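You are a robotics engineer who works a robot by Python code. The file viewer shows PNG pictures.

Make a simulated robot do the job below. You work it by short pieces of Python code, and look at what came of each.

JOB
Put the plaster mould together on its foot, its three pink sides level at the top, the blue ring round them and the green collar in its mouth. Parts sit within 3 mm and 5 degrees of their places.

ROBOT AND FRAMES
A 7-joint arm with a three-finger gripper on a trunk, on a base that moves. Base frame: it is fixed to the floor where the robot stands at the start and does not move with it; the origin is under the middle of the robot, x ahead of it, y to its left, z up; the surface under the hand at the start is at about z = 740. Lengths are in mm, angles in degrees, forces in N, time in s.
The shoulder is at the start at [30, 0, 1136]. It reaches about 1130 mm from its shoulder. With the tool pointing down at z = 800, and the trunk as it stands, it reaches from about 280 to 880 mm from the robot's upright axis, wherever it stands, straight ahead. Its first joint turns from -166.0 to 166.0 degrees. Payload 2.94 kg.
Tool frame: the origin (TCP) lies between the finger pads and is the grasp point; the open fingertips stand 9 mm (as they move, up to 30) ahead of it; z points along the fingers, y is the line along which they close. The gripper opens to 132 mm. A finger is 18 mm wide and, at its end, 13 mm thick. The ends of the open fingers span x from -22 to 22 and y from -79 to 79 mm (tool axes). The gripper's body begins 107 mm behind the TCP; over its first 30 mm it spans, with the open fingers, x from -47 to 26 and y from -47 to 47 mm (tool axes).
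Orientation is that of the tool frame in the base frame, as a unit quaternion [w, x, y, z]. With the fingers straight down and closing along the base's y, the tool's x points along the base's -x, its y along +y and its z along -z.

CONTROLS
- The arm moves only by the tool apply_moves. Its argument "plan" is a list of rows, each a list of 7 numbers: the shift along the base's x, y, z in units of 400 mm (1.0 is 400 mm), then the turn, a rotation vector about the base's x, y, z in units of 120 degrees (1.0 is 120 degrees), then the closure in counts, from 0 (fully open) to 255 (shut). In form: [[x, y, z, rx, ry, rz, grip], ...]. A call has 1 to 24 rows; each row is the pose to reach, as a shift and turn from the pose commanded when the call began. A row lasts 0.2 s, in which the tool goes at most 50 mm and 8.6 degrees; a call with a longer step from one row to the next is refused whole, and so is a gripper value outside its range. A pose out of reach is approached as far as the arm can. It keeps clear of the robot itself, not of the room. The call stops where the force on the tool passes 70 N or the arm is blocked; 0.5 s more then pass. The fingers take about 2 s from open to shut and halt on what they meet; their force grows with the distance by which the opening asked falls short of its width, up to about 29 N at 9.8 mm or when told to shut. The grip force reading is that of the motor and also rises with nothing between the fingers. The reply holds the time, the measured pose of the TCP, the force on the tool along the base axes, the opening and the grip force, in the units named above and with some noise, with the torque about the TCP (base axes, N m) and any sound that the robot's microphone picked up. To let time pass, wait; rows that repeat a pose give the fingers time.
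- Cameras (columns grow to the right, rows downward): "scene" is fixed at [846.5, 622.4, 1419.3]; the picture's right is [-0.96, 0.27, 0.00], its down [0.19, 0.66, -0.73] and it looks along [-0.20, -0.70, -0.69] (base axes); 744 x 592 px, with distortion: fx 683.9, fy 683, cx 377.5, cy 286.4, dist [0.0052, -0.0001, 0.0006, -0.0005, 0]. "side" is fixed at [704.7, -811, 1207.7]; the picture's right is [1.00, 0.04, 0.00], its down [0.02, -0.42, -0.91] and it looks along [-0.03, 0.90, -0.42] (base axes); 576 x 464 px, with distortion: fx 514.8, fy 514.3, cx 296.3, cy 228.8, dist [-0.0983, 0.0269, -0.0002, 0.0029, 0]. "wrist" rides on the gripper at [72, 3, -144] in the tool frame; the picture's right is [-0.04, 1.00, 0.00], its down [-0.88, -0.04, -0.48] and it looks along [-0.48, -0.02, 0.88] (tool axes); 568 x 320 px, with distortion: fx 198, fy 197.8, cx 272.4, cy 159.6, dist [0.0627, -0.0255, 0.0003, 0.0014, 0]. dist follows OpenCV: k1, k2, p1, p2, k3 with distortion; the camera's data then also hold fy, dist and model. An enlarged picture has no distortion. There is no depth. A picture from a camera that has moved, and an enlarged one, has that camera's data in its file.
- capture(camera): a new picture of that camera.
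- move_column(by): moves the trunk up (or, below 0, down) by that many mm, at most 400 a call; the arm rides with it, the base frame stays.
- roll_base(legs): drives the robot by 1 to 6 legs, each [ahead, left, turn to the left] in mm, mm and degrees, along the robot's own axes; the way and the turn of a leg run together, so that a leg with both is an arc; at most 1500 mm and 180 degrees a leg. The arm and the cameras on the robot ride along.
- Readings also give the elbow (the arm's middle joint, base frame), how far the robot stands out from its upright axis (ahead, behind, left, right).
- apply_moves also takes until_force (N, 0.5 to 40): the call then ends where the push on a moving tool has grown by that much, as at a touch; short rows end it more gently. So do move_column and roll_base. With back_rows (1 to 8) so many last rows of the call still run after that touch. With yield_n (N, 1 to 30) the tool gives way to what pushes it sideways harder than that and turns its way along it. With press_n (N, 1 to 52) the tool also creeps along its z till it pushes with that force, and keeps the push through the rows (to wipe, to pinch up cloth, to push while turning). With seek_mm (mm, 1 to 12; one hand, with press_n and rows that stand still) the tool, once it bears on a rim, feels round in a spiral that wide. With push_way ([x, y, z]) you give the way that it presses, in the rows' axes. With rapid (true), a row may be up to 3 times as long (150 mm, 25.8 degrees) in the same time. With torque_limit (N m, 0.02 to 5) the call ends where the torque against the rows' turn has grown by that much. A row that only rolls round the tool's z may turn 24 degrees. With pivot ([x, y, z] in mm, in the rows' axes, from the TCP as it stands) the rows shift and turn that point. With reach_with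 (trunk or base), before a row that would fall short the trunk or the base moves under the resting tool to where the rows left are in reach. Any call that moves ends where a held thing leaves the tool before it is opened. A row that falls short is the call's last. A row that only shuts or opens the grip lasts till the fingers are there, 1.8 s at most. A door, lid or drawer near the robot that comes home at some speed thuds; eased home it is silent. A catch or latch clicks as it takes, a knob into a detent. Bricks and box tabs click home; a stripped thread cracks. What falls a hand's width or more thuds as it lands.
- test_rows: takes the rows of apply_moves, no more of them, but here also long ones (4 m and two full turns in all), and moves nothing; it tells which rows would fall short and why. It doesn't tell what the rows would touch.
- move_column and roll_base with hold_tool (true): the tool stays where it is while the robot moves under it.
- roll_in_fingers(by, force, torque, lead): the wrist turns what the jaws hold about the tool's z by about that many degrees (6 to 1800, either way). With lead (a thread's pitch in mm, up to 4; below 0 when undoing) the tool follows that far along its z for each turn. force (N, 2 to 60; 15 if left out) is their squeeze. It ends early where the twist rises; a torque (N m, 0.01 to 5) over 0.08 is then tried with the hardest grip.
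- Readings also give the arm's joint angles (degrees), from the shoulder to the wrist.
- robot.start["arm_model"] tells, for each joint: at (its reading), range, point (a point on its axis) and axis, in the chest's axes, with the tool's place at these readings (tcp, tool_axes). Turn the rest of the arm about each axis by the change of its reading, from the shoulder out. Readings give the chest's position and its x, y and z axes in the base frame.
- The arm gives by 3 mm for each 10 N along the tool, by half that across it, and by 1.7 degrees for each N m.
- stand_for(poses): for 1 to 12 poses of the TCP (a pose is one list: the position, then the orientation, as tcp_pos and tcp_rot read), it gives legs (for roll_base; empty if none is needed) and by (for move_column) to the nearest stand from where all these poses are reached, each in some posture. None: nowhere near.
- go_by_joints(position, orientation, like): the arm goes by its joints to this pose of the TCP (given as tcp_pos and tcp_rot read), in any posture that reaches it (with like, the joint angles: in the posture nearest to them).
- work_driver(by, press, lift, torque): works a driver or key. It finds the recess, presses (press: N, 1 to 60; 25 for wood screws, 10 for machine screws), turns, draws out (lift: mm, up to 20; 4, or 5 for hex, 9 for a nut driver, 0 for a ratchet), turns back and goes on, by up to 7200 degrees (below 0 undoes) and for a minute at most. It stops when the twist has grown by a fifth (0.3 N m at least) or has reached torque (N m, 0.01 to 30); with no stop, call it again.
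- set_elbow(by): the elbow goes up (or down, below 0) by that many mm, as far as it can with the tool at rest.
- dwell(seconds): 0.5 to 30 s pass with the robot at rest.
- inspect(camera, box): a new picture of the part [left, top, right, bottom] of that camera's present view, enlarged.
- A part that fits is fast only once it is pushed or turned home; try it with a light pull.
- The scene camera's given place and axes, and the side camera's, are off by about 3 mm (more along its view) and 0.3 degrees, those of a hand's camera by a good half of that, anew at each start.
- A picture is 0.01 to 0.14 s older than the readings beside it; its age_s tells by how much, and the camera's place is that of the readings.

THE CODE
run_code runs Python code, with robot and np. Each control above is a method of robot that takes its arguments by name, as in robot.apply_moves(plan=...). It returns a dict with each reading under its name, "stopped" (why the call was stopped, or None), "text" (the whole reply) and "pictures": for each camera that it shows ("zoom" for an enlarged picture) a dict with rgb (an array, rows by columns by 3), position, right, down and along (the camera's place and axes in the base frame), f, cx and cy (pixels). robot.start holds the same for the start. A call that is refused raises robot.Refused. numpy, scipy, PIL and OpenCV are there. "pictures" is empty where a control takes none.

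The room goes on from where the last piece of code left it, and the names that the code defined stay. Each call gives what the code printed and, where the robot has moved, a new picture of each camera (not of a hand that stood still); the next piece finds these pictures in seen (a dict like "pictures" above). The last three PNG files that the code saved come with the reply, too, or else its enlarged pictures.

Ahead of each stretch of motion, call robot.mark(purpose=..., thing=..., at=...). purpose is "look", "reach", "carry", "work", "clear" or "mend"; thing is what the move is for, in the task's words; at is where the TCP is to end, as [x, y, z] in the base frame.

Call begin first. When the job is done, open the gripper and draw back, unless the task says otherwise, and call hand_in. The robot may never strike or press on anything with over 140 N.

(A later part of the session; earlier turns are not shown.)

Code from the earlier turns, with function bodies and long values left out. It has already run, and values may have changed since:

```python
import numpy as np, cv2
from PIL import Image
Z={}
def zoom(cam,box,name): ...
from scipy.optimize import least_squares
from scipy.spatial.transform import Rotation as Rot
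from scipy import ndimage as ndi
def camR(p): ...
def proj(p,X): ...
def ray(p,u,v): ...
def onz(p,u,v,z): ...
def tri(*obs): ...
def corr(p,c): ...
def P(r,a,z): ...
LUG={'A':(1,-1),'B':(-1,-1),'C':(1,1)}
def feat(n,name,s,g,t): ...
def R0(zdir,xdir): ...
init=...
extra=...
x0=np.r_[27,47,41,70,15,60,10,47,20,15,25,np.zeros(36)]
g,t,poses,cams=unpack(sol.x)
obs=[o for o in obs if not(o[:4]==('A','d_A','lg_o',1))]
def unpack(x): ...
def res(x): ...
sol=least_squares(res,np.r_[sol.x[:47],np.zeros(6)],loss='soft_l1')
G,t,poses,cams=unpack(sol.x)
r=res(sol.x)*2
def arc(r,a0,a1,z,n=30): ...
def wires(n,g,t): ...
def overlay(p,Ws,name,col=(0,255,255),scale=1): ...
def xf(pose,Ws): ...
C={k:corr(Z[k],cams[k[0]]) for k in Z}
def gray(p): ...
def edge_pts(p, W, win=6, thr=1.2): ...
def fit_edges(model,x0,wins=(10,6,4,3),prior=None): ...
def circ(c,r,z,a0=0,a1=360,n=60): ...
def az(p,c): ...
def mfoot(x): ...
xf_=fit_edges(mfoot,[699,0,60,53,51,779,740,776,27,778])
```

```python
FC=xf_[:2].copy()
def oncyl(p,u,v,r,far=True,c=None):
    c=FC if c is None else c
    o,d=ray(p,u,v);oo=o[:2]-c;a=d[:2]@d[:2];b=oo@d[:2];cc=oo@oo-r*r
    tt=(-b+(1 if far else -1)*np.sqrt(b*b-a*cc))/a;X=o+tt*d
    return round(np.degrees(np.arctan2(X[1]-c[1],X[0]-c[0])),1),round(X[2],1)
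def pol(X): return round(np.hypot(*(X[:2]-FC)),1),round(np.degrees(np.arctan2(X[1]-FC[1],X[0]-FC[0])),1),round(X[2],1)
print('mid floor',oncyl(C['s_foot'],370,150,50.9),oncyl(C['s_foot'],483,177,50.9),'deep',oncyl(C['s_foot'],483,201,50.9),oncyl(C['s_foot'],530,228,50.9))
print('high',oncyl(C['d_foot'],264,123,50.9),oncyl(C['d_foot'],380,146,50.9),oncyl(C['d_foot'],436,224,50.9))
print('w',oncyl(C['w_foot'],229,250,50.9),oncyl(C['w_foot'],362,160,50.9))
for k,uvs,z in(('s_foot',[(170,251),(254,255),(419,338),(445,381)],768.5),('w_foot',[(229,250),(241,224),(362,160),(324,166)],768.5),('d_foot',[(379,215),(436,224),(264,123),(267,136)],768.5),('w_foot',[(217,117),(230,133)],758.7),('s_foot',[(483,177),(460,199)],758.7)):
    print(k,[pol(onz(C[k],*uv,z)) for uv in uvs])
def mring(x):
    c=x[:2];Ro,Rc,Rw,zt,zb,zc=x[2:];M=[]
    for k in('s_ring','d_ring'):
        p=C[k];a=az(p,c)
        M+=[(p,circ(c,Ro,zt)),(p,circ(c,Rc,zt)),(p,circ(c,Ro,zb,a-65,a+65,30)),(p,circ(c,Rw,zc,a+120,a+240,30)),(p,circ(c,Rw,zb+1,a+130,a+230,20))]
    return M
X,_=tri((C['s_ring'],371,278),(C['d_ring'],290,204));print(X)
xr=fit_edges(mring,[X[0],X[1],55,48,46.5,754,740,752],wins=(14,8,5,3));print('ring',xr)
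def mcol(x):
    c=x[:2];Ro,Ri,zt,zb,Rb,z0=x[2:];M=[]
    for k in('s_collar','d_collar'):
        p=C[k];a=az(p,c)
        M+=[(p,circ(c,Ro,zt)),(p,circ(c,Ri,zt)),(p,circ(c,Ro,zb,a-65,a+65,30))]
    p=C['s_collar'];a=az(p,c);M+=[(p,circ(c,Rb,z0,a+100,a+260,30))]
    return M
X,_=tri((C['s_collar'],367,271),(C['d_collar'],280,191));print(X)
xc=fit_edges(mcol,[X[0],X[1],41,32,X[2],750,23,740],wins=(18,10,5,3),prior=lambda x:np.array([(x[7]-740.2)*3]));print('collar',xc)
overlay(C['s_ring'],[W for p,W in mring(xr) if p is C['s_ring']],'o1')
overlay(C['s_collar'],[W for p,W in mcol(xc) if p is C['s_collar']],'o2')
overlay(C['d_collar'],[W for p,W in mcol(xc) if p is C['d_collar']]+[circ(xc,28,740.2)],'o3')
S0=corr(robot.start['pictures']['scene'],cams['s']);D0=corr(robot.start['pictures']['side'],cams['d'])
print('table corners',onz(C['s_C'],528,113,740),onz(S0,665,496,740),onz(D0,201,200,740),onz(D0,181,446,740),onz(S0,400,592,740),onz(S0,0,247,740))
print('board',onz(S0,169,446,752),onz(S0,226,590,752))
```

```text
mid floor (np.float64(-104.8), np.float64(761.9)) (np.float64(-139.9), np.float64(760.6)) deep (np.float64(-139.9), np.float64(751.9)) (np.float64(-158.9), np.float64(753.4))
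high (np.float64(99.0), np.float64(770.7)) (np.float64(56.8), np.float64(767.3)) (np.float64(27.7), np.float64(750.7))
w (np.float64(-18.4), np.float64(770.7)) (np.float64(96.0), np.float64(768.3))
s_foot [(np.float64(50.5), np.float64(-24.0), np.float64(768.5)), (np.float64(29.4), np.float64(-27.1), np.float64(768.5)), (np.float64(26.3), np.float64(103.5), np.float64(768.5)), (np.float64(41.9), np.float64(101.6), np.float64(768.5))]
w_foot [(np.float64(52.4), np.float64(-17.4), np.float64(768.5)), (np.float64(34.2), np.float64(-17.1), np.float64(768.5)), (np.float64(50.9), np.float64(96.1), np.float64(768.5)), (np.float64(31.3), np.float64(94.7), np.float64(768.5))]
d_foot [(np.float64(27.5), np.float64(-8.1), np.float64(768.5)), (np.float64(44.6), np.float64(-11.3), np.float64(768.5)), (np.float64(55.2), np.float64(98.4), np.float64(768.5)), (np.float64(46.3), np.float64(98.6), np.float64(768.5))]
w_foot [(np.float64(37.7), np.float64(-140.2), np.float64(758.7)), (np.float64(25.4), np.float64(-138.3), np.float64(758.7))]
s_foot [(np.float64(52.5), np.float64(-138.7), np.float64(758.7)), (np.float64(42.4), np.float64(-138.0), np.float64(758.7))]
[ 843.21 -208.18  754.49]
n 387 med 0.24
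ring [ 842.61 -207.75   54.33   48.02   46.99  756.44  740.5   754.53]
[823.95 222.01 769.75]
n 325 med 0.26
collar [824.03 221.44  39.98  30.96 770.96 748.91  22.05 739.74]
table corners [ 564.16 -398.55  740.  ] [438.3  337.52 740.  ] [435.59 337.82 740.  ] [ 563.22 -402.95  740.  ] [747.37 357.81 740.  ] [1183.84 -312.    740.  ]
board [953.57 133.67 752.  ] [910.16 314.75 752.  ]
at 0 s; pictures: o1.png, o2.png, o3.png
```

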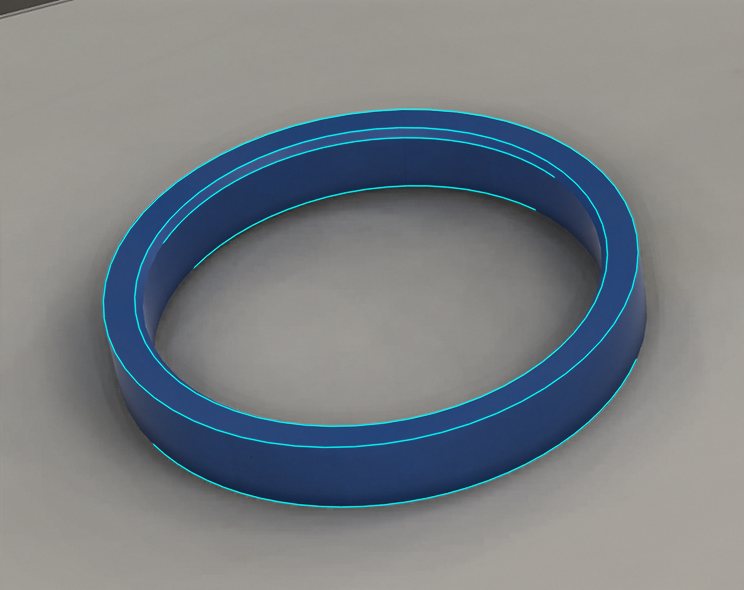

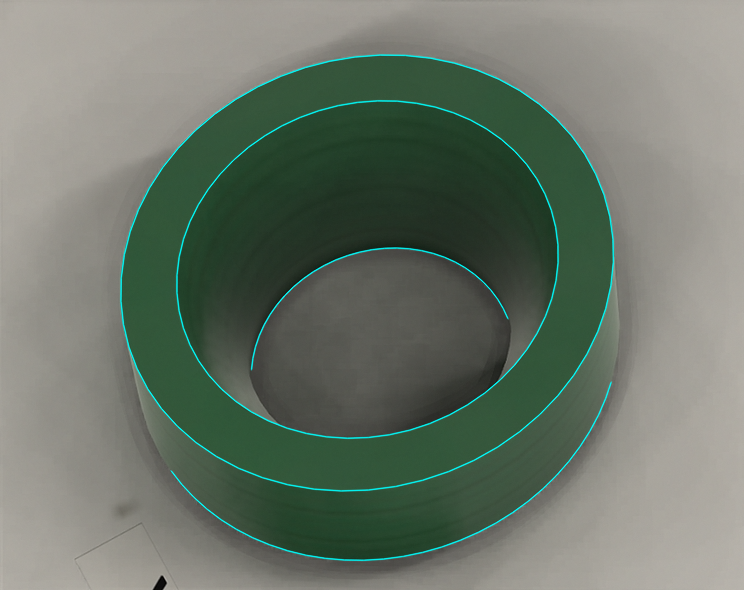

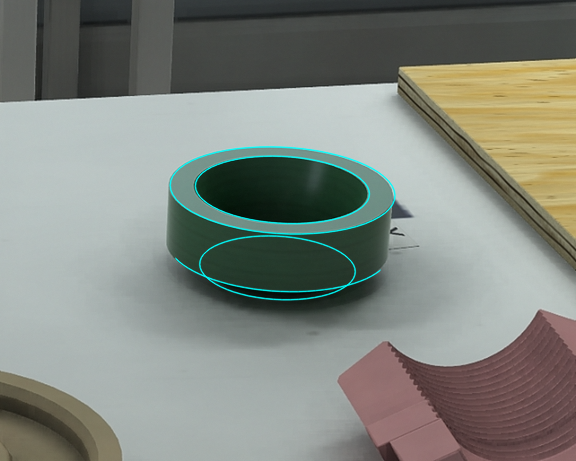

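```python
zoom('side',[70,0,250,145],'d_hand')
zoom('wrist',[60,110,260,290],'w_f1')
zoom('wrist',[320,100,520,280],'w_f2')
def Rq(q): return Rot.from_quat([q[1],q[2],q[3],q[0]]).as_matrix()
def Qr(R): q=Rot.from_matrix(R).as_quat(); return [float(q[3]),float(q[0]),float(q[1]),float(q[2])]
T0=np.array(robot.start['tcp_pos']);RT0=Rq(robot.start['tcp_rot'])
pts=np.array([[0,0,0],[9,-66,9],[-9,-66,9],[9,-79,9],[22,66,9],[-22,66,9],[22,79,9]])
print(proj(corr(Z['d_hand'],cams['d']),T0+pts@RT0.T))
print(proj(corr(Z['w_f1'],cams['w']),T0+pts@RT0.T))
print(proj(corr(Z['w_f2'],cams['w']),T0+pts@RT0.T))
```

```text
[[276.33 358.2 ]
 [211.66 413.65]
 [254.14 414.17]
 [201.24 421.53]
 [273.37 347.05]
 [361.17 348.  ]
 [280.93 341.62]]
[[482.75  77.34]
 [340.9   57.22]
 [349.41  90.85]
 [313.44  58.37]
 [629.7   17.7 ]
 [616.07 103.08]
 [659.41  16.4 ]]
[[  29.15   94.82]
 [-112.86   74.68]
 [-104.34  108.35]
 [-140.35   75.84]
 [ 176.27   35.12]
 [ 162.62  120.6 ]
 [ 206.01   33.82]]
at 0 s; pictures: d_hand.png, w_f1.png, w_f2.png
```

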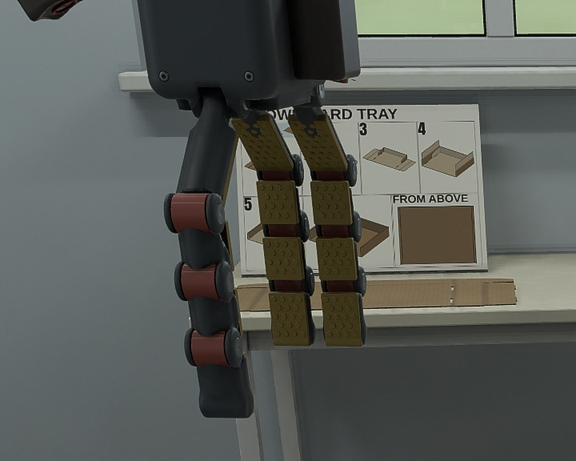

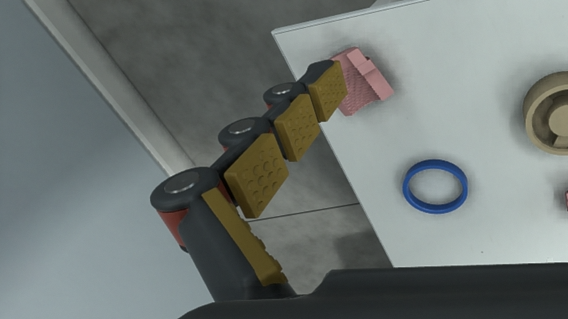

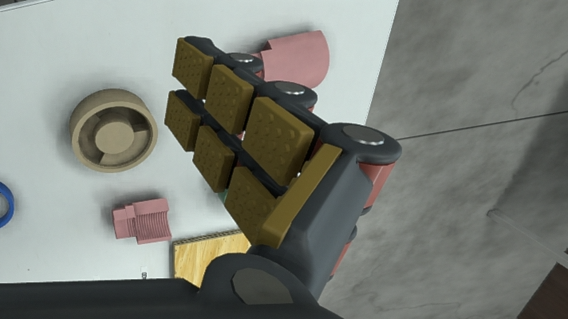

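```python
def ontool(p,u,v,axis,val,T=T0,R=RT0):
    o,d=ray(p,u,v);o=R.T@(o-T);d=R.T@d;return o+d*(val-o[axis])/d[axis]
p=corr(Z['w_f1'],cams['w'])
print('single, y=-66',[ontool(p,*uv,1,-66) for uv in [(343,62),(349,93),(324,122),(316,88),(307,95),(319,130),(298,161),(284,125),(270,131),(289,166),(256,219),(236,176)]])
print('single, x=9',[ontool(p,*uv,0,9) for uv in [(343,62),(316,88),(307,95),(284,125),(270,131),(236,176),(214,190),(278,275),(182,185),(246,127),(283,92)]])
p=corr(Z['w_f2'],cams['w'])
print('pair x=22',[ontool(p,*uv,0,22) for uv in [(177,38),(207,56),(214,66),(247,84),(256,97),(305,125),(322,147),(262,232),(360,135),(290,90),(243,60)]])
p=corr(Z['d_hand'],cams['d'])
print('side, pair y=66',[ontool(p,*uv,1,66) for uv in [(273,346),(270,294),(266,280),(263,239),(260,224),(257,182),(362,345),(324,345),(309,345)]])
print('side, single y=-75',[ontool(p,*uv,1,-79) for uv in [(201,417),(247,417),(185,350),(240,350),(165,213),(222,213)]])
AM=robot.start['arm_model']
q0=np.array(AM['at']);LIM=np.array(AM['range'])
def fk(q,chest=None,Rc=None,allp=False):
    R=np.eye(3);tt=np.zeros(3);pts=[]
    for i in range(7):
        a=np.array(AM['axis'][i]);a/=np.linalg.norm(a);pt=np.array(AM['point'][i]);pts.append(R@pt+tt)
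        Ri=Rot.from_rotvec(a*np.radians(q[i]-q0[i])).as_matrix();tt=tt+R@(pt-Ri@pt);R=R@Ri
    X=R@np.array(AM['tcp'])+tt;RR=R@np.array(AM['tool_axes']).T
    ch=np.array(robot.start['chest position']) if chest is None else chest;Rc=np.array(robot.start['chest axes']).T if Rc is None else Rc
    if allp: return [ch+Rc@p for p in pts]
    return ch+Rc@X,Rc@RR
print(fk(q0))
```

```text
single, y=-66 [array([  6.12, -66.  ,   9.95]), array([ -9.63, -66.  ,   7.95]), array([ -6.61, -66.  , -21.89]), array([  8.43, -66.  , -20.16]), array([  9.57, -66.  , -27.78]), array([ -6.85, -66.  , -27.24]), array([ -6.95, -66.  , -46.01]), array([  8.63, -66.  , -46.3 ]), array([ 11.35, -66.  , -53.56]), array([ -4.66, -66.  , -51.3 ]), array([ -6.13, -66.  , -72.4 ]), array([  9.84, -66.  , -72.06])]
single, x=9 [array([  9.  , -63.05,   3.28]), array([  9.  , -65.4 , -21.25]), array([  9.  , -66.62, -26.73]), array([  9.  , -65.61, -46.86]), array([  9.  , -68.61, -50.07]), array([  9.  , -66.91, -71.09]), array([  9.  , -69.58, -76.18]), array([   9.  ,  -40.53, -100.48]), array([  9.  , -79.73, -73.89]), array([  9.  , -78.17, -47.2 ]), array([  9.  , -77.45, -23.51])]
pair x=22 [array([22.  , 64.88,  5.07]), array([ 22.  ,  67.95, -17.19]), array([ 22.  ,  66.13, -26.91]), array([ 22.  ,  69.45, -42.23]), array([ 22.  ,  67.35, -51.04]), array([ 22.  ,  70.8 , -66.97]), array([ 22.  ,  68.27, -76.48]), array([  22.  ,   40.98, -100.32]), array([ 22.  ,  80.27, -72.25]), array([ 22.  ,  79.46, -47.48]), array([ 22.  ,  78.53, -22.56])]
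side, pair y=66 [array([22.13, 66.  ,  8.48]), array([ 20.59,  66.  , -16.85]), array([ 21.76,  66.  , -23.54]), array([ 20.88,  66.  , -42.87]), array([ 21.49,  66.  , -49.83]), array([ 20.57,  66.  , -69.04]), array([-22.56,  66.  ,   7.52]), array([-3.53, 66.  ,  7.72]), array([ 3.99, 66.  ,  7.8 ])]
side, single y=-75 [array([  8.84, -79.  ,   7.11]), array([-10.3 , -79.  ,   6.87]), array([ 11.55, -79.  , -20.27]), array([-10.92, -79.  , -20.52]), array([ 11.78, -79.  , -73.3 ]), array([-10.66, -79.  , -73.47])]
(array([ 481.14, -114.32, 1055.7 ]), array([[-1.,  0.,  0.],
       [-0.,  1.,  0.],
       [-0.,  0., -1.]]))
at 0 s; pictures: none, as the robot has not moved
```

```python
def ik(X,R,qs,chest=None,Rc=None,wq=0.02):
    qs=np.clip(np.array(qs,float),LIM[:,0]+.1,LIM[:,1]-.1)
    def f(q):
        x,r=fk(q,chest,Rc);return np.r_[x-X,np.degrees(Rot.from_matrix(r@R.T).as_rotvec())*3,wq*(q-qs)]
    s=least_squares(f,qs,bounds=(LIM[:,0],LIM[:,1]));return s.x,np.linalg.norm(s.fun[:6])
def ikall(X,R,n=25,chest=None):
    rng=np.random.default_rng(0);out=[]
    for i in range(n):
        qs=np.r_[-np.degrees(np.arctan2(X[1],X[0])),10,30,100,rng.uniform(-160,160),rng.uniform(-100,100),rng.uniform(-170,170)]
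        q,e=ik(X,R,qs,chest)
        if e<1 and not any(np.abs(q-o)[4:].max()<40 for o in out): out.append(q)
    return [o.round(0) for o in out]
# part frames: origin on the axis at the bottom end, z up (to the rebate), x through the middle of the wall
FL=np.diag([1,-1,-1.])
PP={n:(poses[n][0]+poses[n][1][:,2]*G[n][3],poses[n][1]@FL) for n in 'ABC'}
LEN={n:G[n][3]+t[n] for n in 'ABC'};print(LEN)
for n in 'ABC':print(n,PP[n][0],'\n',PP[n][1].round(3))
def Rz(a): return Rot.from_euler('z',a,degrees=True).as_matrix()
def Ry(a): return Rot.from_euler('y',a,degrees=True).as_matrix()
def Rx(a): return Rot.from_euler('x',a,degrees=True).as_matrix()
def toolR(z,x):
    return R0(z,x)
def chordgrasp(side,tilt,camup):
    # side=+1: hand from the convex side; -1: from the hollow side
    z=np.array([-side*np.cos(np.radians(tilt)),0,-np.sin(np.radians(tilt))]);return toolR(z,[0,0,camup])
for cu in (1,-1):
    Rg=chordgrasp(1,5,cu);tg=np.array([42.5,0,57])
    X=PP['B'][0]+PP['B'][1]@tg;R=PP['B'][1]@Rg;print('B grasp',cu,X,ikall(X,R))
    X=np.r_[FC,752]+Rz(160)@tg;R=Rz(160)@Rg;print('B place',cu,X,ikall(X,R))
```

```text
{'A': np.float64(89.15377962632726), 'B': np.float64(99.51691473400936), 'C': np.float64(80.8211039861169)}
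A [869.68 102.62 789.28] 
 [[ 0.15  0.97  0.16]
 [ 0.02  0.16 -0.99]
 [-0.99  0.15  0.  ]]
B [603.64 265.45 725.26] 
 [[-0.   -0.99  0.17]
 [ 0.   -0.17 -0.99]
 [ 1.   -0.    0.01]]
C [ 666.75 -280.64  789.78] 
 [[ 0.    0.42 -0.91]
 [ 0.   -0.91 -0.42]
 [-1.   -0.   -0.  ]]
B grasp 1 [613.   209.42 768.02] [array([-18.,  42.,  21.,  86.,   9.,  30., -90.])]
B place 1 [657.8   12.53 809.  ] [array([ -15.,   50.,   38.,   98., -145.,   90.,    4.]), array([-15.,  17.,  95.,  55.,  37., -74., 172.])]
B grasp -1 [613.   209.42 768.02] [array([-18.,  33.,  39.,  74.,   8.,  34.,  91.])]
B place -1 [657.8   12.53 809.  ] [array([-15.,  32.,  68.,  77.,  36., -83.,  -1.]), array([ -15.,   17.,   95.,   55., -143.,   74.,  172.])]
at 0 s; pictures: none, as the robot has not moved
```

```python
from scipy.spatial.transform import Slerp
CMD=[T0.copy(),RT0.copy(),0]; LAST=robot.start
def ang(Ra,Rb): return np.degrees(Rot.from_matrix(Ra@Rb.T).magnitude())
def mkpath(wps,v=42,w=7.4,blend=1.2,ease=2.0,start=None,nmin=2):
    # wps: (pos,R,grip[,speed factor]); gives poses, one a row, with rounded corners and soft ends
    pts=[tuple(start or CMD)]+[tuple(x) for x in wps];ss=[0]
    for a,b in zip(pts,pts[1:]):
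        k=b[3] if len(b)>3 else 1
        ss.append(ss[-1]+max(np.linalg.norm(np.array(b[0])-a[0])/v,ang(a[1],b[1])/w,.05)/k)
    ds=.02;pad=int(blend/ds);s=np.clip(np.arange(-pad,int(ss[-1]/ds)+pad+2)*ds,0,ss[-1])
    Xs=np.stack([np.interp(s,ss,[p[0][i] for p in pts]) for i in range(3)],1)
    Q=Slerp(ss,Rot.from_matrix([p[1] for p in pts]))(s).as_quat()
    for i in range(1,len(Q)):
        if Q[i]@Q[i-1]<0:Q[i]*=-1
    gs=np.interp(s,ss,[p[2] for p in pts]);k=2*pad+1
    Xs=ndi.uniform_filter1d(Xs,k,axis=0,mode='nearest');Q=ndi.uniform_filter1d(Q,k,axis=0,mode='nearest')
    n=max(nmin,int(np.ceil(len(s)*ds)));idx=np.round(np.linspace(0,len(s)-1,n+1)[1:]).astype(int)
    out=[(Xs[i],Rot.from_quat(Q[i]).as_matrix(),int(round(gs[i]))) for i in idx]
    out[-1]=(np.array(pts[-1][0],float),pts[-1][1],int(pts[-1][2]));return out
def rows(ps,ref=None):
    ref=ref or CMD
    return [[float(a) for a in np.r_[(X-ref[0])/400,np.degrees(Rot.from_matrix(R@ref[1].T).as_rotvec())/120]]+[int(g)] for X,R,g in ps]
def show(r):
    print({k:r[k] for k in('stopped','clock','tcp_pos','wrist_force','ft_torque','width','gripper_force','joint angles') if k in r})
def tcp(r=None):
    r=r or LAST; return np.array(r['tcp_pos'],float),Rq(r['tcp_rot'])
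def run(ps,**kw):
    global LAST
    for i in range(0,len(ps),24):
        ch=ps[i:i+24];r=robot.apply_moves(plan=rows(ch),**kw);LAST=r
        if r['stopped']:
            CMD[0],CMD[1]=tcp(r);CMD[2]=ch[-1][2];print(r['text']);return r
        CMD[0],CMD[1],CMD[2]=ch[-1][0].copy(),ch[-1][1].copy(),ch[-1][2]
    show(r);X,R=tcp(r);print('off cmd',X-CMD[0],np.degrees(Rot.from_matrix(R@CMD[1].T).as_rotvec()));return r
def jointsim(ps,q=None,every=3):
    q=np.array(LAST['joint angles'] if q is None else q,float);ch=np.array(LAST['chest position']);Rc=np.array(LAST['chest axes']).T
    for i,(X,R,g) in enumerate(ps):
        qn,e=ik(X,R,q,ch,Rc);dq=np.abs(qn-q).max();q=qn
        if i%every==0 or i==len(ps)-1 or e>1: print(i,X.round(0),q.round(0),'dq',round(dq),'err',round(e,1))
    return q
RgB=chordgrasp(1,5,1);tgB=np.array([42.9,0,57.5])
gB=(PP['B'][0]+PP['B'][1]@tgB,PP['B'][1]@RgB)
pB=(np.r_[FC,752]+Rz(160)@tgB,Rz(160)@RgB)
p1=mkpath([(gB[0]+[0,0,110],gB[1],50),(gB[0]+[0,0,62],gB[1],50,.6)])
print(len(p1));q=jointsim(p1)
print(robot.test_rows(plan=rows(p1))['text'])
p2=mkpath([(gB[0]+[0,0,50],gB[1],255),(pB[0]+[-5,20,110],pB[1],255),(pB[0]+[0,0,45],pB[1],255)],start=(gB[0],gB[1],255))
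print(len(p2));q=jointsim(p2,q,1)
```

```text
18
0 [ 488. -109. 1051.] [ 13.  -0.  23. 106.   0.  51. -15.] dq 1 err 0.0
3 [ 512.  -48. 1018.] [  6.   3.  25. 105.   1.  47. -27.] dq 5 err 0.0
6 [540.  23. 980.] [ -2.   8.  26. 102.   3.  43. -43.] dq 5 err 0.0
9 [568.  94. 941.] [ -8.  15.  27.  97.   5.  41. -59.] dq 6 err 0.0
12 [596. 165. 902.] [-14.  22.  27.  89.   6.  40. -76.] dq 6 err 0.0
15 [613. 209. 851.] [-18.  30.  28.  83.   8.  38. -88.] dq 2 err 0.0
17 [613. 209. 830.] [-18.  32.  28.  83.   8.  37. -88.] dq 0 err 0.0
every row is in reach
20
0 [613. 209. 777.] [-18.  36.  30.  80.   9.  33. -89.] dq 5 err 0.0
1 [613. 207. 797.] [-18.  34.  29.  82.   7.  34. -88.] dq 2 err 0.0
2 [615. 201. 819.] [-19.  32.  29.  83.   2.  33. -85.] dq 5 err 0.0
3 [617. 191. 829.] [-20.  29.  30.  85.  -8.  31. -78.] dq 10 err 0.0
4 [620. 178. 836.] [-21.  27.  33.  86. -21.  30. -69.] dq 13 err 0.0
5 [623. 166. 843.] [-23.  23.  37.  86. -34.  29. -60.] dq 13 err 0.0
6 [625. 154. 850.] [-24.  20.  42.  85. -47.  30. -50.] dq 13 err 0.0
7 [628. 142. 857.] [-25.  16.  47.  84. -60.  32. -42.] dq 13 err 0.0
8 [631. 130. 864.] [-26.  13.  53.  83. -72.  34. -34.] dq 12 err 0.0
9 [633. 118. 871.] [-26.  10.  58.  82. -82.  37. -28.] dq 10 err 0.0
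10 [636. 106. 877.] [-27.   8.  62.  82. -92.  41. -23.] dq 10 err 0.0
11 [639.  94. 884.] [ -27.    6.   66.   81. -101.   46.  -18.] dq 9 err 0.0
12 [641.  82. 891.] [ -26.    5.   70.   81. -109.   50.  -15.] dq 8 err 0.0
13 [644.  70. 898.] [ -25.    4.   73.   81. -117.   56.  -12.] dq 8 err 0.0
14 [647.  58. 905.] [ -24.    4.   76.   81. -124.   61.  -11.] dq 7 err 0.0
15 [650.  46. 912.] [ -21.    4.   78.   80. -132.   67.  -10.] dq 7 err 0.0
16 [652.  34. 906.] [ -19.    7.   81.   78. -138.   72.   -9.] dq 6 err 0.0
17 [655.  22. 885.] [ -17.   11.   82.   75. -142.   75.   -8.] dq 4 err 0.0
18 [657.  15. 862.] [ -16.   14.   83.   72. -143.   76.   -7.] dq 4 err 0.0
19 [657.  13. 854.] [ -15.   16.   83.   71. -144.   77.   -6.] dq 1 err 0.0
at 0 s; pictures: scene, wrist, side
```

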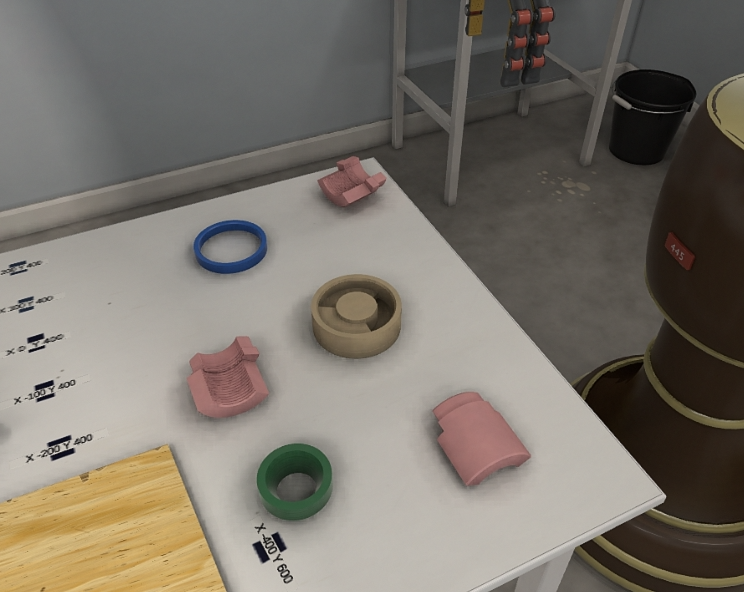

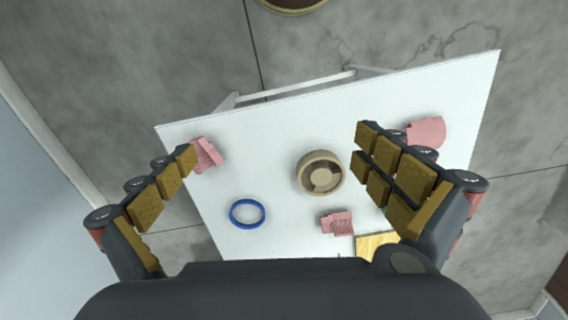

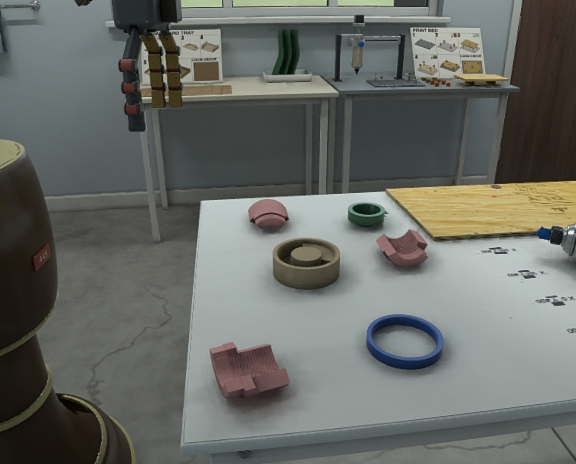

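```python
robot.mark(purpose='reach',thing='longest pink side',at=[float(a) for a in gB[0]])
r=run(p1);print(r['text'])
HIST={}
def snap(name,cam,Xs,margin=12,maxzoom=6):
    # enlarged picture round the given points
    p=robot.capture(camera=cam)['pictures'][cam];uv=proj(p,Xs);h,w=p['rgb'].shape[:2]
    lo=uv.min(0)-margin;hi=uv.max(0)+margin;c=(lo+hi)/2;bw=max(hi[0]-lo[0],(hi[1]-lo[1])*w/h,w/maxzoom);bw=min(bw,w);bh=bw*h/w
    c=np.clip(c,[bw/2,bh/2],[w-bw/2,h-bh/2]);box=[int(c[0]-bw/2),int(c[1]-bh/2),int(c[0]+bw/2),int(c[1]+bh/2)]
    z=zoom(cam,box,name);z['tcp']=tcp();z['cam']=cam;return z
wB=np.vstack(xf(poses['B'],wires('B',G['B'],t['B'])))
X,R=tcp();tips=X+np.array([[22,70,30],[-22,70,30],[9,-70,30],[-9,-70,30],[22,70,-30],[9,-70,-30]])@R.T
for c,n in(('scene','s_1'),('side','d_1'),('wrist','w_1')): snap(n,c,np.vstack([wB,tips]))
```

```text
{'stopped': None, 'clock': 5.3, 'tcp_pos': [611.1, 207.7, 833.1], 'wrist_force': [0.1, -0.5, 0.4], 'ft_torque': [-0.01, 0.01, -0.03], 'width': 106.5, 'gripper_force': 0.0, 'joint angles': [-17.6, 29.6, 29.6, 83.8, 8.2, 36.0, -88.7]}
off cmd [-1.98 -1.23  2.68] [ 0.13 -0.05  0.05]
clock: 5.3
tcp_pos: [611.1, 207.7, 833.1]
tcp_rot: [-0.029, 0.763, -0.644, -0.031]
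wrist_force: [0.1, -0.5, 0.4]
ft_torque: [-0.01, 0.01, -0.03]
width: 106.5
gripper_force: 0.0
joint angles: [-17.6, 29.6, 29.6, 83.8, 8.2, 36.0, -88.7]
elbow: [336.9, 97.1, 1408.2]
joints allow a turn about the tool's z of: [260.0, -80.0]
trunk travel left (down, up): [-200.0, 340.0]
robot x, y, heading: [1.0, -0.9, -0.0]
stands out: [687.0, 270.0, 278.0, 270.0]
chest position: [6.3, 2.4, 1135.4]
chest axes: [[1.0, 0.0, -0.0052], [0.0, 1.0, -0.0024], [0.0052, 0.0024, 1.0]]
at 5 s; pictures: scene, wrist, side, s_1.png, d_1.png, w_1.png
```

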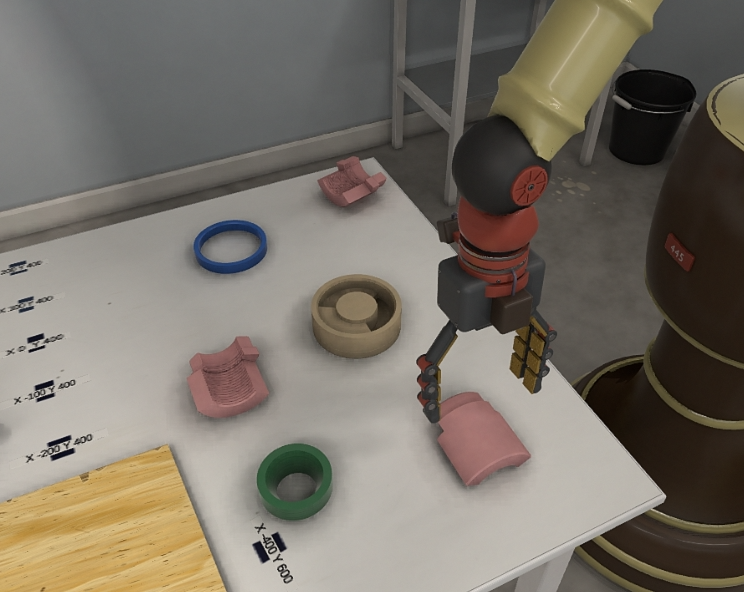

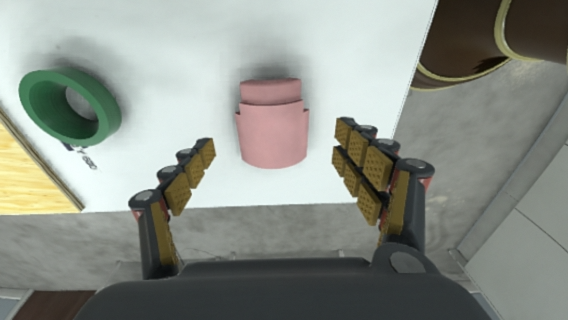

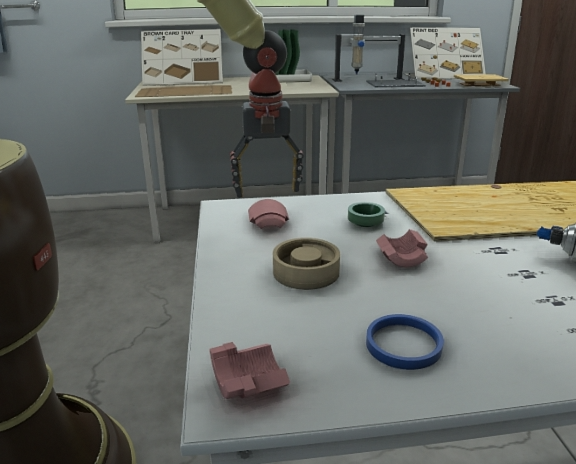

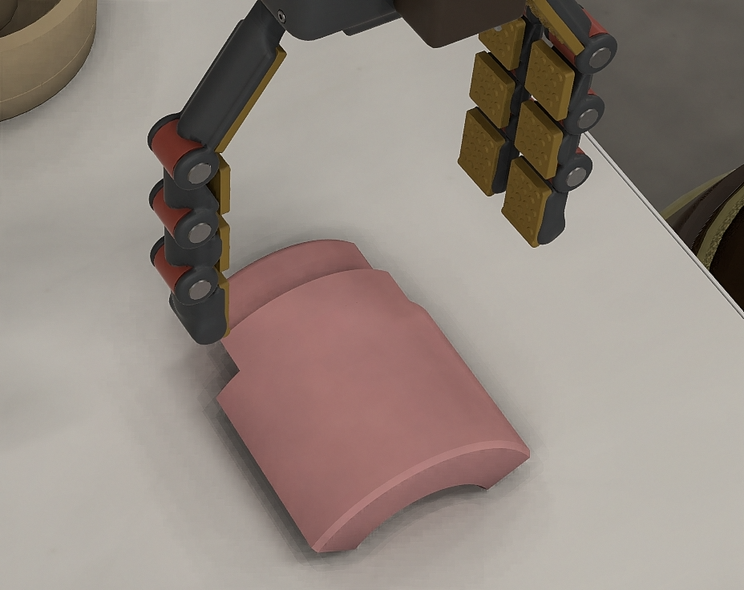

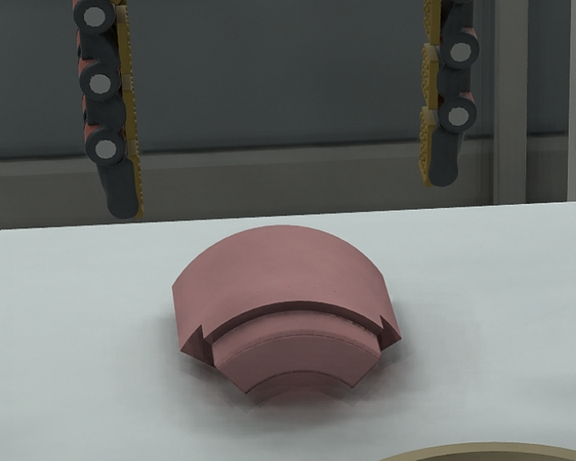

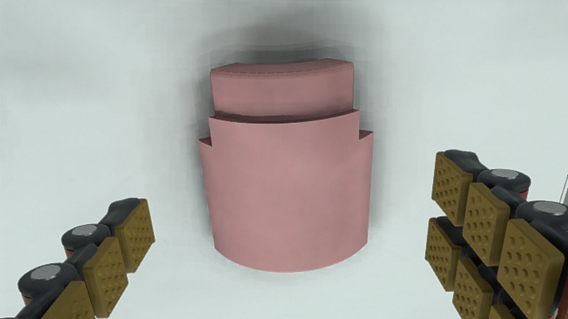

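```python
CAL={'s':cams['s'].copy(),'d':cams['d'].copy(),'w':np.r_[RT0.T@cams['w'][:3],RT0.T@cams['w'][3:]]}
def cc(name,CAL_=None):
    K=CAL_ or CAL;p=Z[name];k=name[0]
    if '_g' not in p: p['_g']=gray(p)
    if k!='w': return corr(p,K[k])
    R=p['tcp'][1] if 'tcp' in p else RT0
    return corr(p,np.r_[R@K['w'][:3],R@K['w'][3:]])
X,R=tcp()
print('cam in tool',R.T@(Z['w_1']['position']-X),'start',RT0.T@(Z['w_A']['position']-T0))
for o in ([('s_1',458,163),('w_1',437,152)],[('s_1',487,196),('w_1',432,197)],[('s_1',502,210),('w_1',430,218)],[('s_1',535,246),('w_1',426,258)],[('s_1',535,246),('d_1',143,198)],[('s_1',458,163),('d_1',141,217)],[('w_1',146,199),('d_1',424,184)],[('w_1',437,152),('d_1',141,217)],
          [('s_1',200,290),('d_1',458,117)]):
    Y,e=tri(*[(cc(n),u,v) for n,u,v in o]);print(R.T@(Y-X),e)
print([ontool(cc('w_1'),*uv,1,53.2,X,R) for uv in[(437,152),(432,197),(430,218),(426,258)]],[ontool(cc('w_1'),*uv,1,-53.2,X,R) for uv in[(146,199),(155,241)]])
print([ontool(cc('s_1'),*uv,1,53.2,X,R) for uv in[(458,163),(487,196),(502,210),(535,246)]])
print([ontool(cc('d_1'),*uv,0,x,X,R) for uv,x in[((141,217),22),((424,184),9),((105,149),24),((100,83),24),((94,17),24),((458,117),11),((461,51),11)]])
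overlay(cc('w_1'),xf(poses['B'],wires('B',G['B'],t['B'])),'o1',scale=2)
```

```text
cam in tool [  70.7     5.37 -145.44] start [  72.28    3.1  -144.21]
[20.86 53.65 16.95] [1.68, 1.68]
[ 3.65 53.67 17.08] [1.65, 1.65]
[-4.61 53.68 16.18] [1.45, 1.45]
[-22.46  54.17  16.71] [1.27, 1.27]
[-14.84  55.31  28.15] [4.0, 4.0]
[22.85 53.5  19.56] [0.09, 0.09]
[  5.66 -53.67  20.75] [0.66, 0.66]
[19.58 54.9  20.48] [1.5, 1.5]
[ -3.91 -65.95  -3.13] [2.56, 2.56]
[array([22.39, 53.2 , 10.09]), array([ 5.86, 53.2 , 10.24]), array([-2.26, 53.2 ,  9.93]), array([-18.86,  53.2 ,   9.53])] [array([  5.52, -53.2 ,  21.4 ]), array([-12.93, -53.2 ,  21.81])]
[array([22.6 , 53.2 , 19.26]), array([ 5.23, 53.2 , 19.31]), array([-3.32, 53.2 , 18.05]), array([-22.01,  53.2 ,  17.48])]
[array([22.  , 53.56, 19.94]), array([  9.  , -53.86,  18.87]), array([24.  , 65.37, -9.43]), array([ 24.  ,  65.78, -35.62]), array([ 24.  ,  66.54, -61.18]), array([ 11.  , -66.34,  -9.14]), array([ 11.  , -67.22, -35.77])]
at 5 s; pictures: o1.png
```

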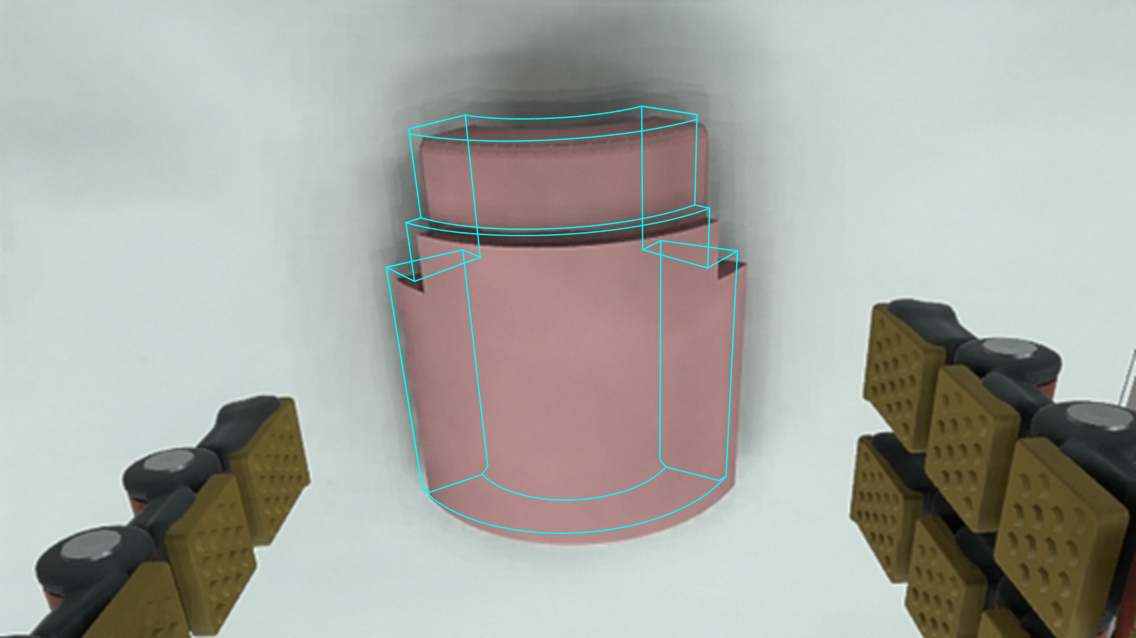

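```python
for i in range(4):
    r=robot.capture(camera='wrist');p=r['pictures']['wrist'];print(r.keys() if i==0 else '',r.get('tcp_pos'),r.get('tcp_rot'),p['position'],p['along'].round(4).tolist(),p['right'].round(4).tolist())
print(r['text']);print(CMD[0],Z['w_1']['position'])
```

```text
dict_keys(['stopped', 'text', 'taken', 'pictures']) None None [619.1 125.1 972. ] [-0.0665, 0.5451, -0.8357] [-0.9922, -0.1243, -0.0022]
 None None [619.1 125.1 972. ] [-0.0665, 0.5451, -0.8357] [-0.9922, -0.1243, -0.0022]
 None None [619.1 125.1 972. ] [-0.0665, 0.5451, -0.8357] [-0.9922, -0.1243, -0.0022]
 None None [619.1 125.1 972. ] [-0.0665, 0.5451, -0.8357] [-0.9922, -0.1243, -0.0022]
taken
[613.08 208.93 830.42] [619.1 125.1 972. ]
at 5 s; pictures: none, as the robot has not moved
```

```python
print({k:v['position'] for k,v in LAST['pictures'].items()}, {k:v['position'] for k,v in seen.items()})
r=robot.dwell(seconds=0.5);show(r);print(r['tcp_rot'],r['chest position'])
p=robot.capture(camera='wrist')['pictures']['wrist'];print(p['position'])
X,R=tcp(r);print(R.T@(p['position']-X),np.degrees(Rot.from_matrix((camR(p)@R).T@(camR(robot.start['pictures']['wrist'])@RT0)).as_rotvec()))
```

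```text
{} {'scene': array([ 846.5,  622.4, 1419.3]), 'wrist': array([619.1, 125.1, 972. ]), 'side': array([ 704.7, -811. , 1207.7])}
{'stopped': None, 'clock': 5.8, 'tcp_pos': [611.2, 207.7, 833.0], 'wrist_force': [0.3, 0.4, -0.6], 'ft_torque': [0.0, 0.01, 0.0], 'width': 106.5, 'gripper_force': 0.1, 'joint angles': [-17.6, 29.6, 29.6, 83.7, 8.2, 36.0, -88.7]}
[-0.029, 0.763, -0.644, -0.031] [6.4, 2.5, 1135.4]
[619.2 125.2 971.9]
[  70.6     5.35 -145.43] [0.04 0.18 0.12]
at 6 s; pictures: scene, wrist, side
```

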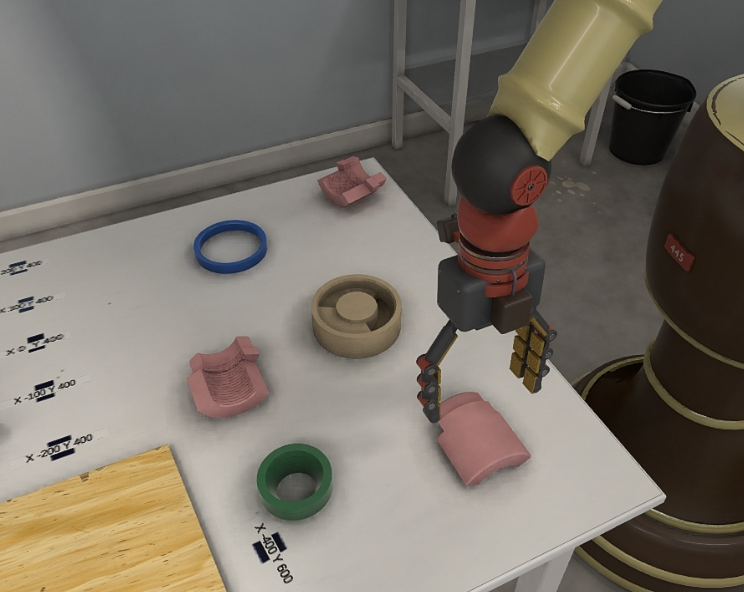

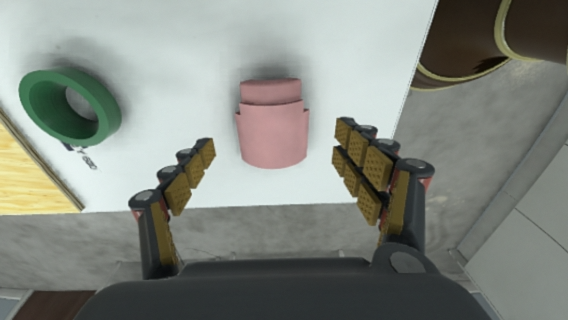

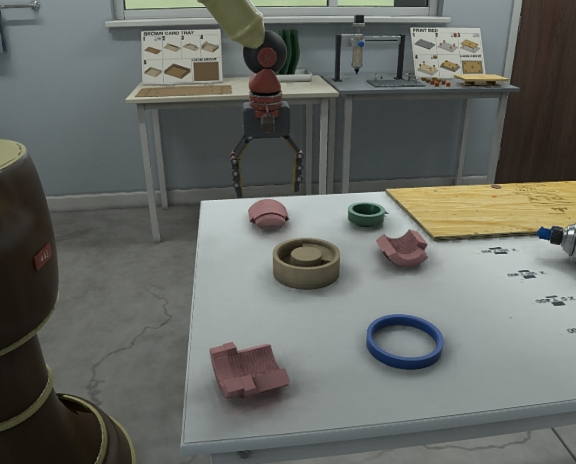

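```python
LAST=r
w0=robot.start['pictures']['wrist'];MOUNT=(RT0.T@(w0['position']-T0),camR(w0)@RT0)
def cc(name,CAL_=None):
    K=CAL_ or CAL;p=Z[name];k=name[0]
    if '_g' not in p: p['_g']=gray(p)
    if k!='w': return corr(p,K[k])
    X,R=p['tcp'] if 'tcp' in p else (T0,RT0)
    q=dict(p);q['position']=X+R@MOUNT[0];q['right'],q['down'],q['along']=MOUNT[1]@R.T
    return corr(q,np.r_[R@K['w'][:3],R@K['w'][3:]])
SH=dict(Ri=29.0,Ro=49.54,Rt=45.21,a=59.64,d=15.87,tt=20.0,hl=13.3,ch=2.0,A=89.15,B=99.8,C=80.8)
LUGN={'A':(-1,1),'B':(-1,-1),'C':(1,1)}  # (+side,-side) in the upright frame
def dims(n,S=None):
    S=S or SH;L=S[n];a=S['a'];return S['Ri'],S['Ro'],S['Rt'],a,a+S['d']*LUGN[n][0],-(a+S['d']*LUGN[n][1]),L-S['tt']-S['hl'],L-S['tt'],L,S['ch']
def seg(a,b,n): s=np.linspace(.12,.88,n)[:,None];return np.array(a)*(1-s)+np.array(b)*s
def edges(n,S=None,eye=None):
    Ri,Ro,Rt,a,ap,am,z1,z2,L,ch=dims(n,S);E=[]
    E+=[arc(Ro,-a+4,a-4,ch,18),arc(Ro-ch,-a+4,a-4,0,18),arc(Ri+ch,-a+5,a-5,0,12),arc(Ro,am+4,ap-4,z2,18),arc(Rt-.35,am+4,ap-4,L-.35,18),arc(Ri+.2,am+5,ap-5,L-.2,12)]
    for s,al in((1,ap),(-1,am)):
        E+=[seg(P(Ro,s*a,ch),P(Ro,s*a,z1),12),seg(P(Ri+ch,s*a,0),P(Ro-ch,s*a,0),5),seg(P(Ri,s*a,z1),P(Ro,s*a,z1),5),seg(P(Ri,al,z1),P(Ro,al,z1),5),seg(P(Ro,al,z1),P(Ro,al,z2),4),
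            seg(P(Rt,al,z2),P(Rt,al,L-1),5),seg(P(Ri,al,z2),P(Ri,al,L-1),5),seg(P(Ri+1,al,L),P(Rt-1,al,L),5),arc(Ro,s*a+(al-s*a)*.15,s*a+(al-s*a)*.85,z1,4)]
    if eye is not None:
        for r_,za,zb,a0,a1,k in((Ro,ch,z1,-a,a,12),(Ro,z1,z2,am,ap,4),(Rt,z2,L-1,am,ap,5)):
            dd=np.hypot(*eye[:2])
            for s in(1,-1):
                b=(np.degrees(np.arctan2(eye[1],eye[0])+s*np.arccos(min(1,r_/dd)))+180)%360-180
                if a0+2<b<a1-2:E.append(seg(P(r_,b,za),P(r_,b,zb),k))
    return E
def inside(n,Xp,m=.5):
    Ri,Ro,Rt,a,ap,am,z1,z2,L,ch=dims(n);r_=np.hypot(Xp[...,0],Xp[...,1]);b=np.degrees(np.arctan2(Xp[...,1],Xp[...,0]));z=Xp[...,2];da=np.degrees(m/np.maximum(r_,1))
    lo=(z>m)&(z<z1-m)&(abs(b)<a-da)&(r_>Ri+m+np.maximum(0,ch-z))&(r_<Ro-m-np.maximum(0,ch-z))
    mid=(abs(z-z1)<=m)&(b<min(a,ap)-da)&(b>max(-a,am)+da)&(r_>Ri+m)&(r_<Ro-m)
    hi=(z>z1+m)&(z<L-m-.3)&(b<ap-da)&(b>am+da)&(r_>Ri+m)&(r_<np.where(z<z2-m,Ro,Rt)-m)
    return lo|mid|hi
def adv(w): return np.sqrt(57**2-(w/2+13-35)**2)-36.2
def inhand(Xt,w,m=2.5):
    x,y,z=Xt[...,0],Xt[...,1],Xt[...,2];tip=9+adv(w);ay=abs(y)
    xs=np.where(y>0,abs(x)<24+m,abs(x)<11+m)
    f=xs&(ay>w/2-m)&(ay<w/2+np.where(z>tip-18,13,23)+m)&(z<tip+m)&(z>tip-95)
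    f|=xs&(z<=tip-80)&(z>-112)&(ay>min(w/2,22)-m)&(ay<max(w/2+23,47))
    return f|((z<-104)&(z>-330)&(x>-50)&(x<30)&(ay<50))
def infoot(Xw,m=-.7):
    r_=np.hypot(Xw[...,0]-FC[0],Xw[...,1]-FC[1]);z=Xw[...,2]
    return ((r_<59.8-m)&(r_>50.9+m)&(z<780.3-m))|((r_<28-m)&(z<778-m))|((r_<59)&(z<752))
def visible(p,W,parts,hand,foot=True):
    eye=np.array(p['position']);d=eye-W;Ld=np.linalg.norm(d,axis=1)[:,None];d=d/Ld
    s=np.r_[np.arange(.6,30,.6),np.arange(30,330,1.5)];Y=W[:,None]+d[:,None]*np.minimum(s[None],Ld-12)[...,None]
    bad=np.zeros(Y.shape[:2],bool)
    for n,(o,R) in parts.items(): bad|=inside(n,(Y-o)@R)
    if hand: bad|=inhand((Y-hand[0])@hand[1],hand[2])
    if foot: bad|=infoot(Y)
    return ~bad.any(1)
def dpose(pose,v,c=(35,0,45)):
    R=Rot.from_rotvec(np.radians(v[3:6])).as_matrix()@pose[1];c=np.array(c,float);return pose[0]+pose[1]@c+v[:3]-R@c,R
def collect(n,pose,name,others,win,CAL_=None,S=None):
    p=cc(name,CAL_);eye=pose[1].T@(np.array(p['position'])-pose[0]);out=[]
    hand=(*Z[name]['tcp'],Z[name].get('w',LAST['width'])) if 'tcp' in Z[name] else None
    sc=p['f']/np.linalg.norm(eye)
    for i,E in enumerate(edges(n,S,eye)):
        W=pose[0]+E@pose[1].T;uv=proj(p,W)
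        if np.linalg.norm(uv[-1]-uv[0])<6: continue
        e,nr,ok=edge_pts(p,W,max(2,round(win*sc)),thr=1.0);ok&=visible(p,W,{**others,n:pose},hand)
        if ok.any(): out.append((E[ok],e[ok],nr[ok],i,ok))
    return out
def fitpart(n,pose,names,others={},wins=(3,2,1.2,.8),sp=5,sr=4,draw=True,lock=None):
    v=np.zeros(6)
    for win in wins:
        cur=dpose(pose,v);D={nm:collect(n,cur,nm,others,win) for nm in names};D={k:[np.vstack([o[j] for o in d]) for j in range(3)] for k,d in D.items() if d};PC={k:cc(k) for k in D}
        def f(v):
            o,R=dpose(pose,v);return np.concatenate([((proj(PC[k],o+d[0]@R.T)-d[1])*d[2]).sum(1) for k,d in D.items()]+[v[:3]/sp,v[3:]/sr])
        s=least_squares(f,v,loss='cauchy',f_scale=1.0);v=s.x
    cur=dpose(pose,v);sd=np.sqrt(np.diag(np.linalg.inv(s.jac.T@s.jac)))
    print(n,names,'n',{k:len(d[0]) for k,d in D.items()},'med',np.median(abs(s.fun)).round(2),'shift',v,'sd',sd)
    if draw:
        for k,d in D.items():
            sc=2 if k[0]!='s' else 1.5;im=overlay(PC[k],[],None,scale=sc)
            for u in (proj(PC[k],cur[0]+d[0]@cur[1].T)+.5)*sc-.5: cv2.circle(im,tuple(np.round(u*16).astype(int).tolist()),22,(0,255,255),-1,cv2.LINE_AA,4)
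            Image.fromarray(im).save('f_'+k[0]+'.png')
    return cur
for k in('s_1','d_1','w_1'):Z[k]['w']=106.5
pb_f=fitpart('B',PP['B'],['s_B','d_B','s_1','d_1'],draw=False)
pb_w=fitpart('B',pb_f,['w_1'],draw=False)
pb=fitpart('B',pb_f,['s_1','d_1','w_1']);print(pb)
```

```text
B ['s_B', 'd_B', 's_1', 'd_1'] n {'s_B': 136, 'd_B': 115, 's_1': 121, 'd_1': 111} med 0.48 shift [ 0.01 -0.46 -0.09  0.25  0.53 -0.04] sd [0.05 0.04 0.04 0.06 0.11 0.06]
B ['w_1'] n {'w_1': 141} med 0.26 shift [-0.67  1.5   1.05  0.28 -0.78  0.08] sd [0.16 0.14 0.33 0.25 0.49 0.14]
B ['s_1', 'd_1', 'w_1'] n {'s_1': 121, 'd_1': 114, 'w_1': 59} med 0.49 shift [-0.11  0.02  0.07  0.   -0.12  0.03] sd [0.08 0.06 0.06 0.09 0.18 0.08]
(array([603.29, 265.16, 725.49]), array([[ 0.  , -0.99,  0.17],
       [-0.  , -0.17, -0.99],
       [ 1.  ,  0.  , -0.  ]]))
at 6 s; pictures: f_s.png, f_d.png, f_w.png
```

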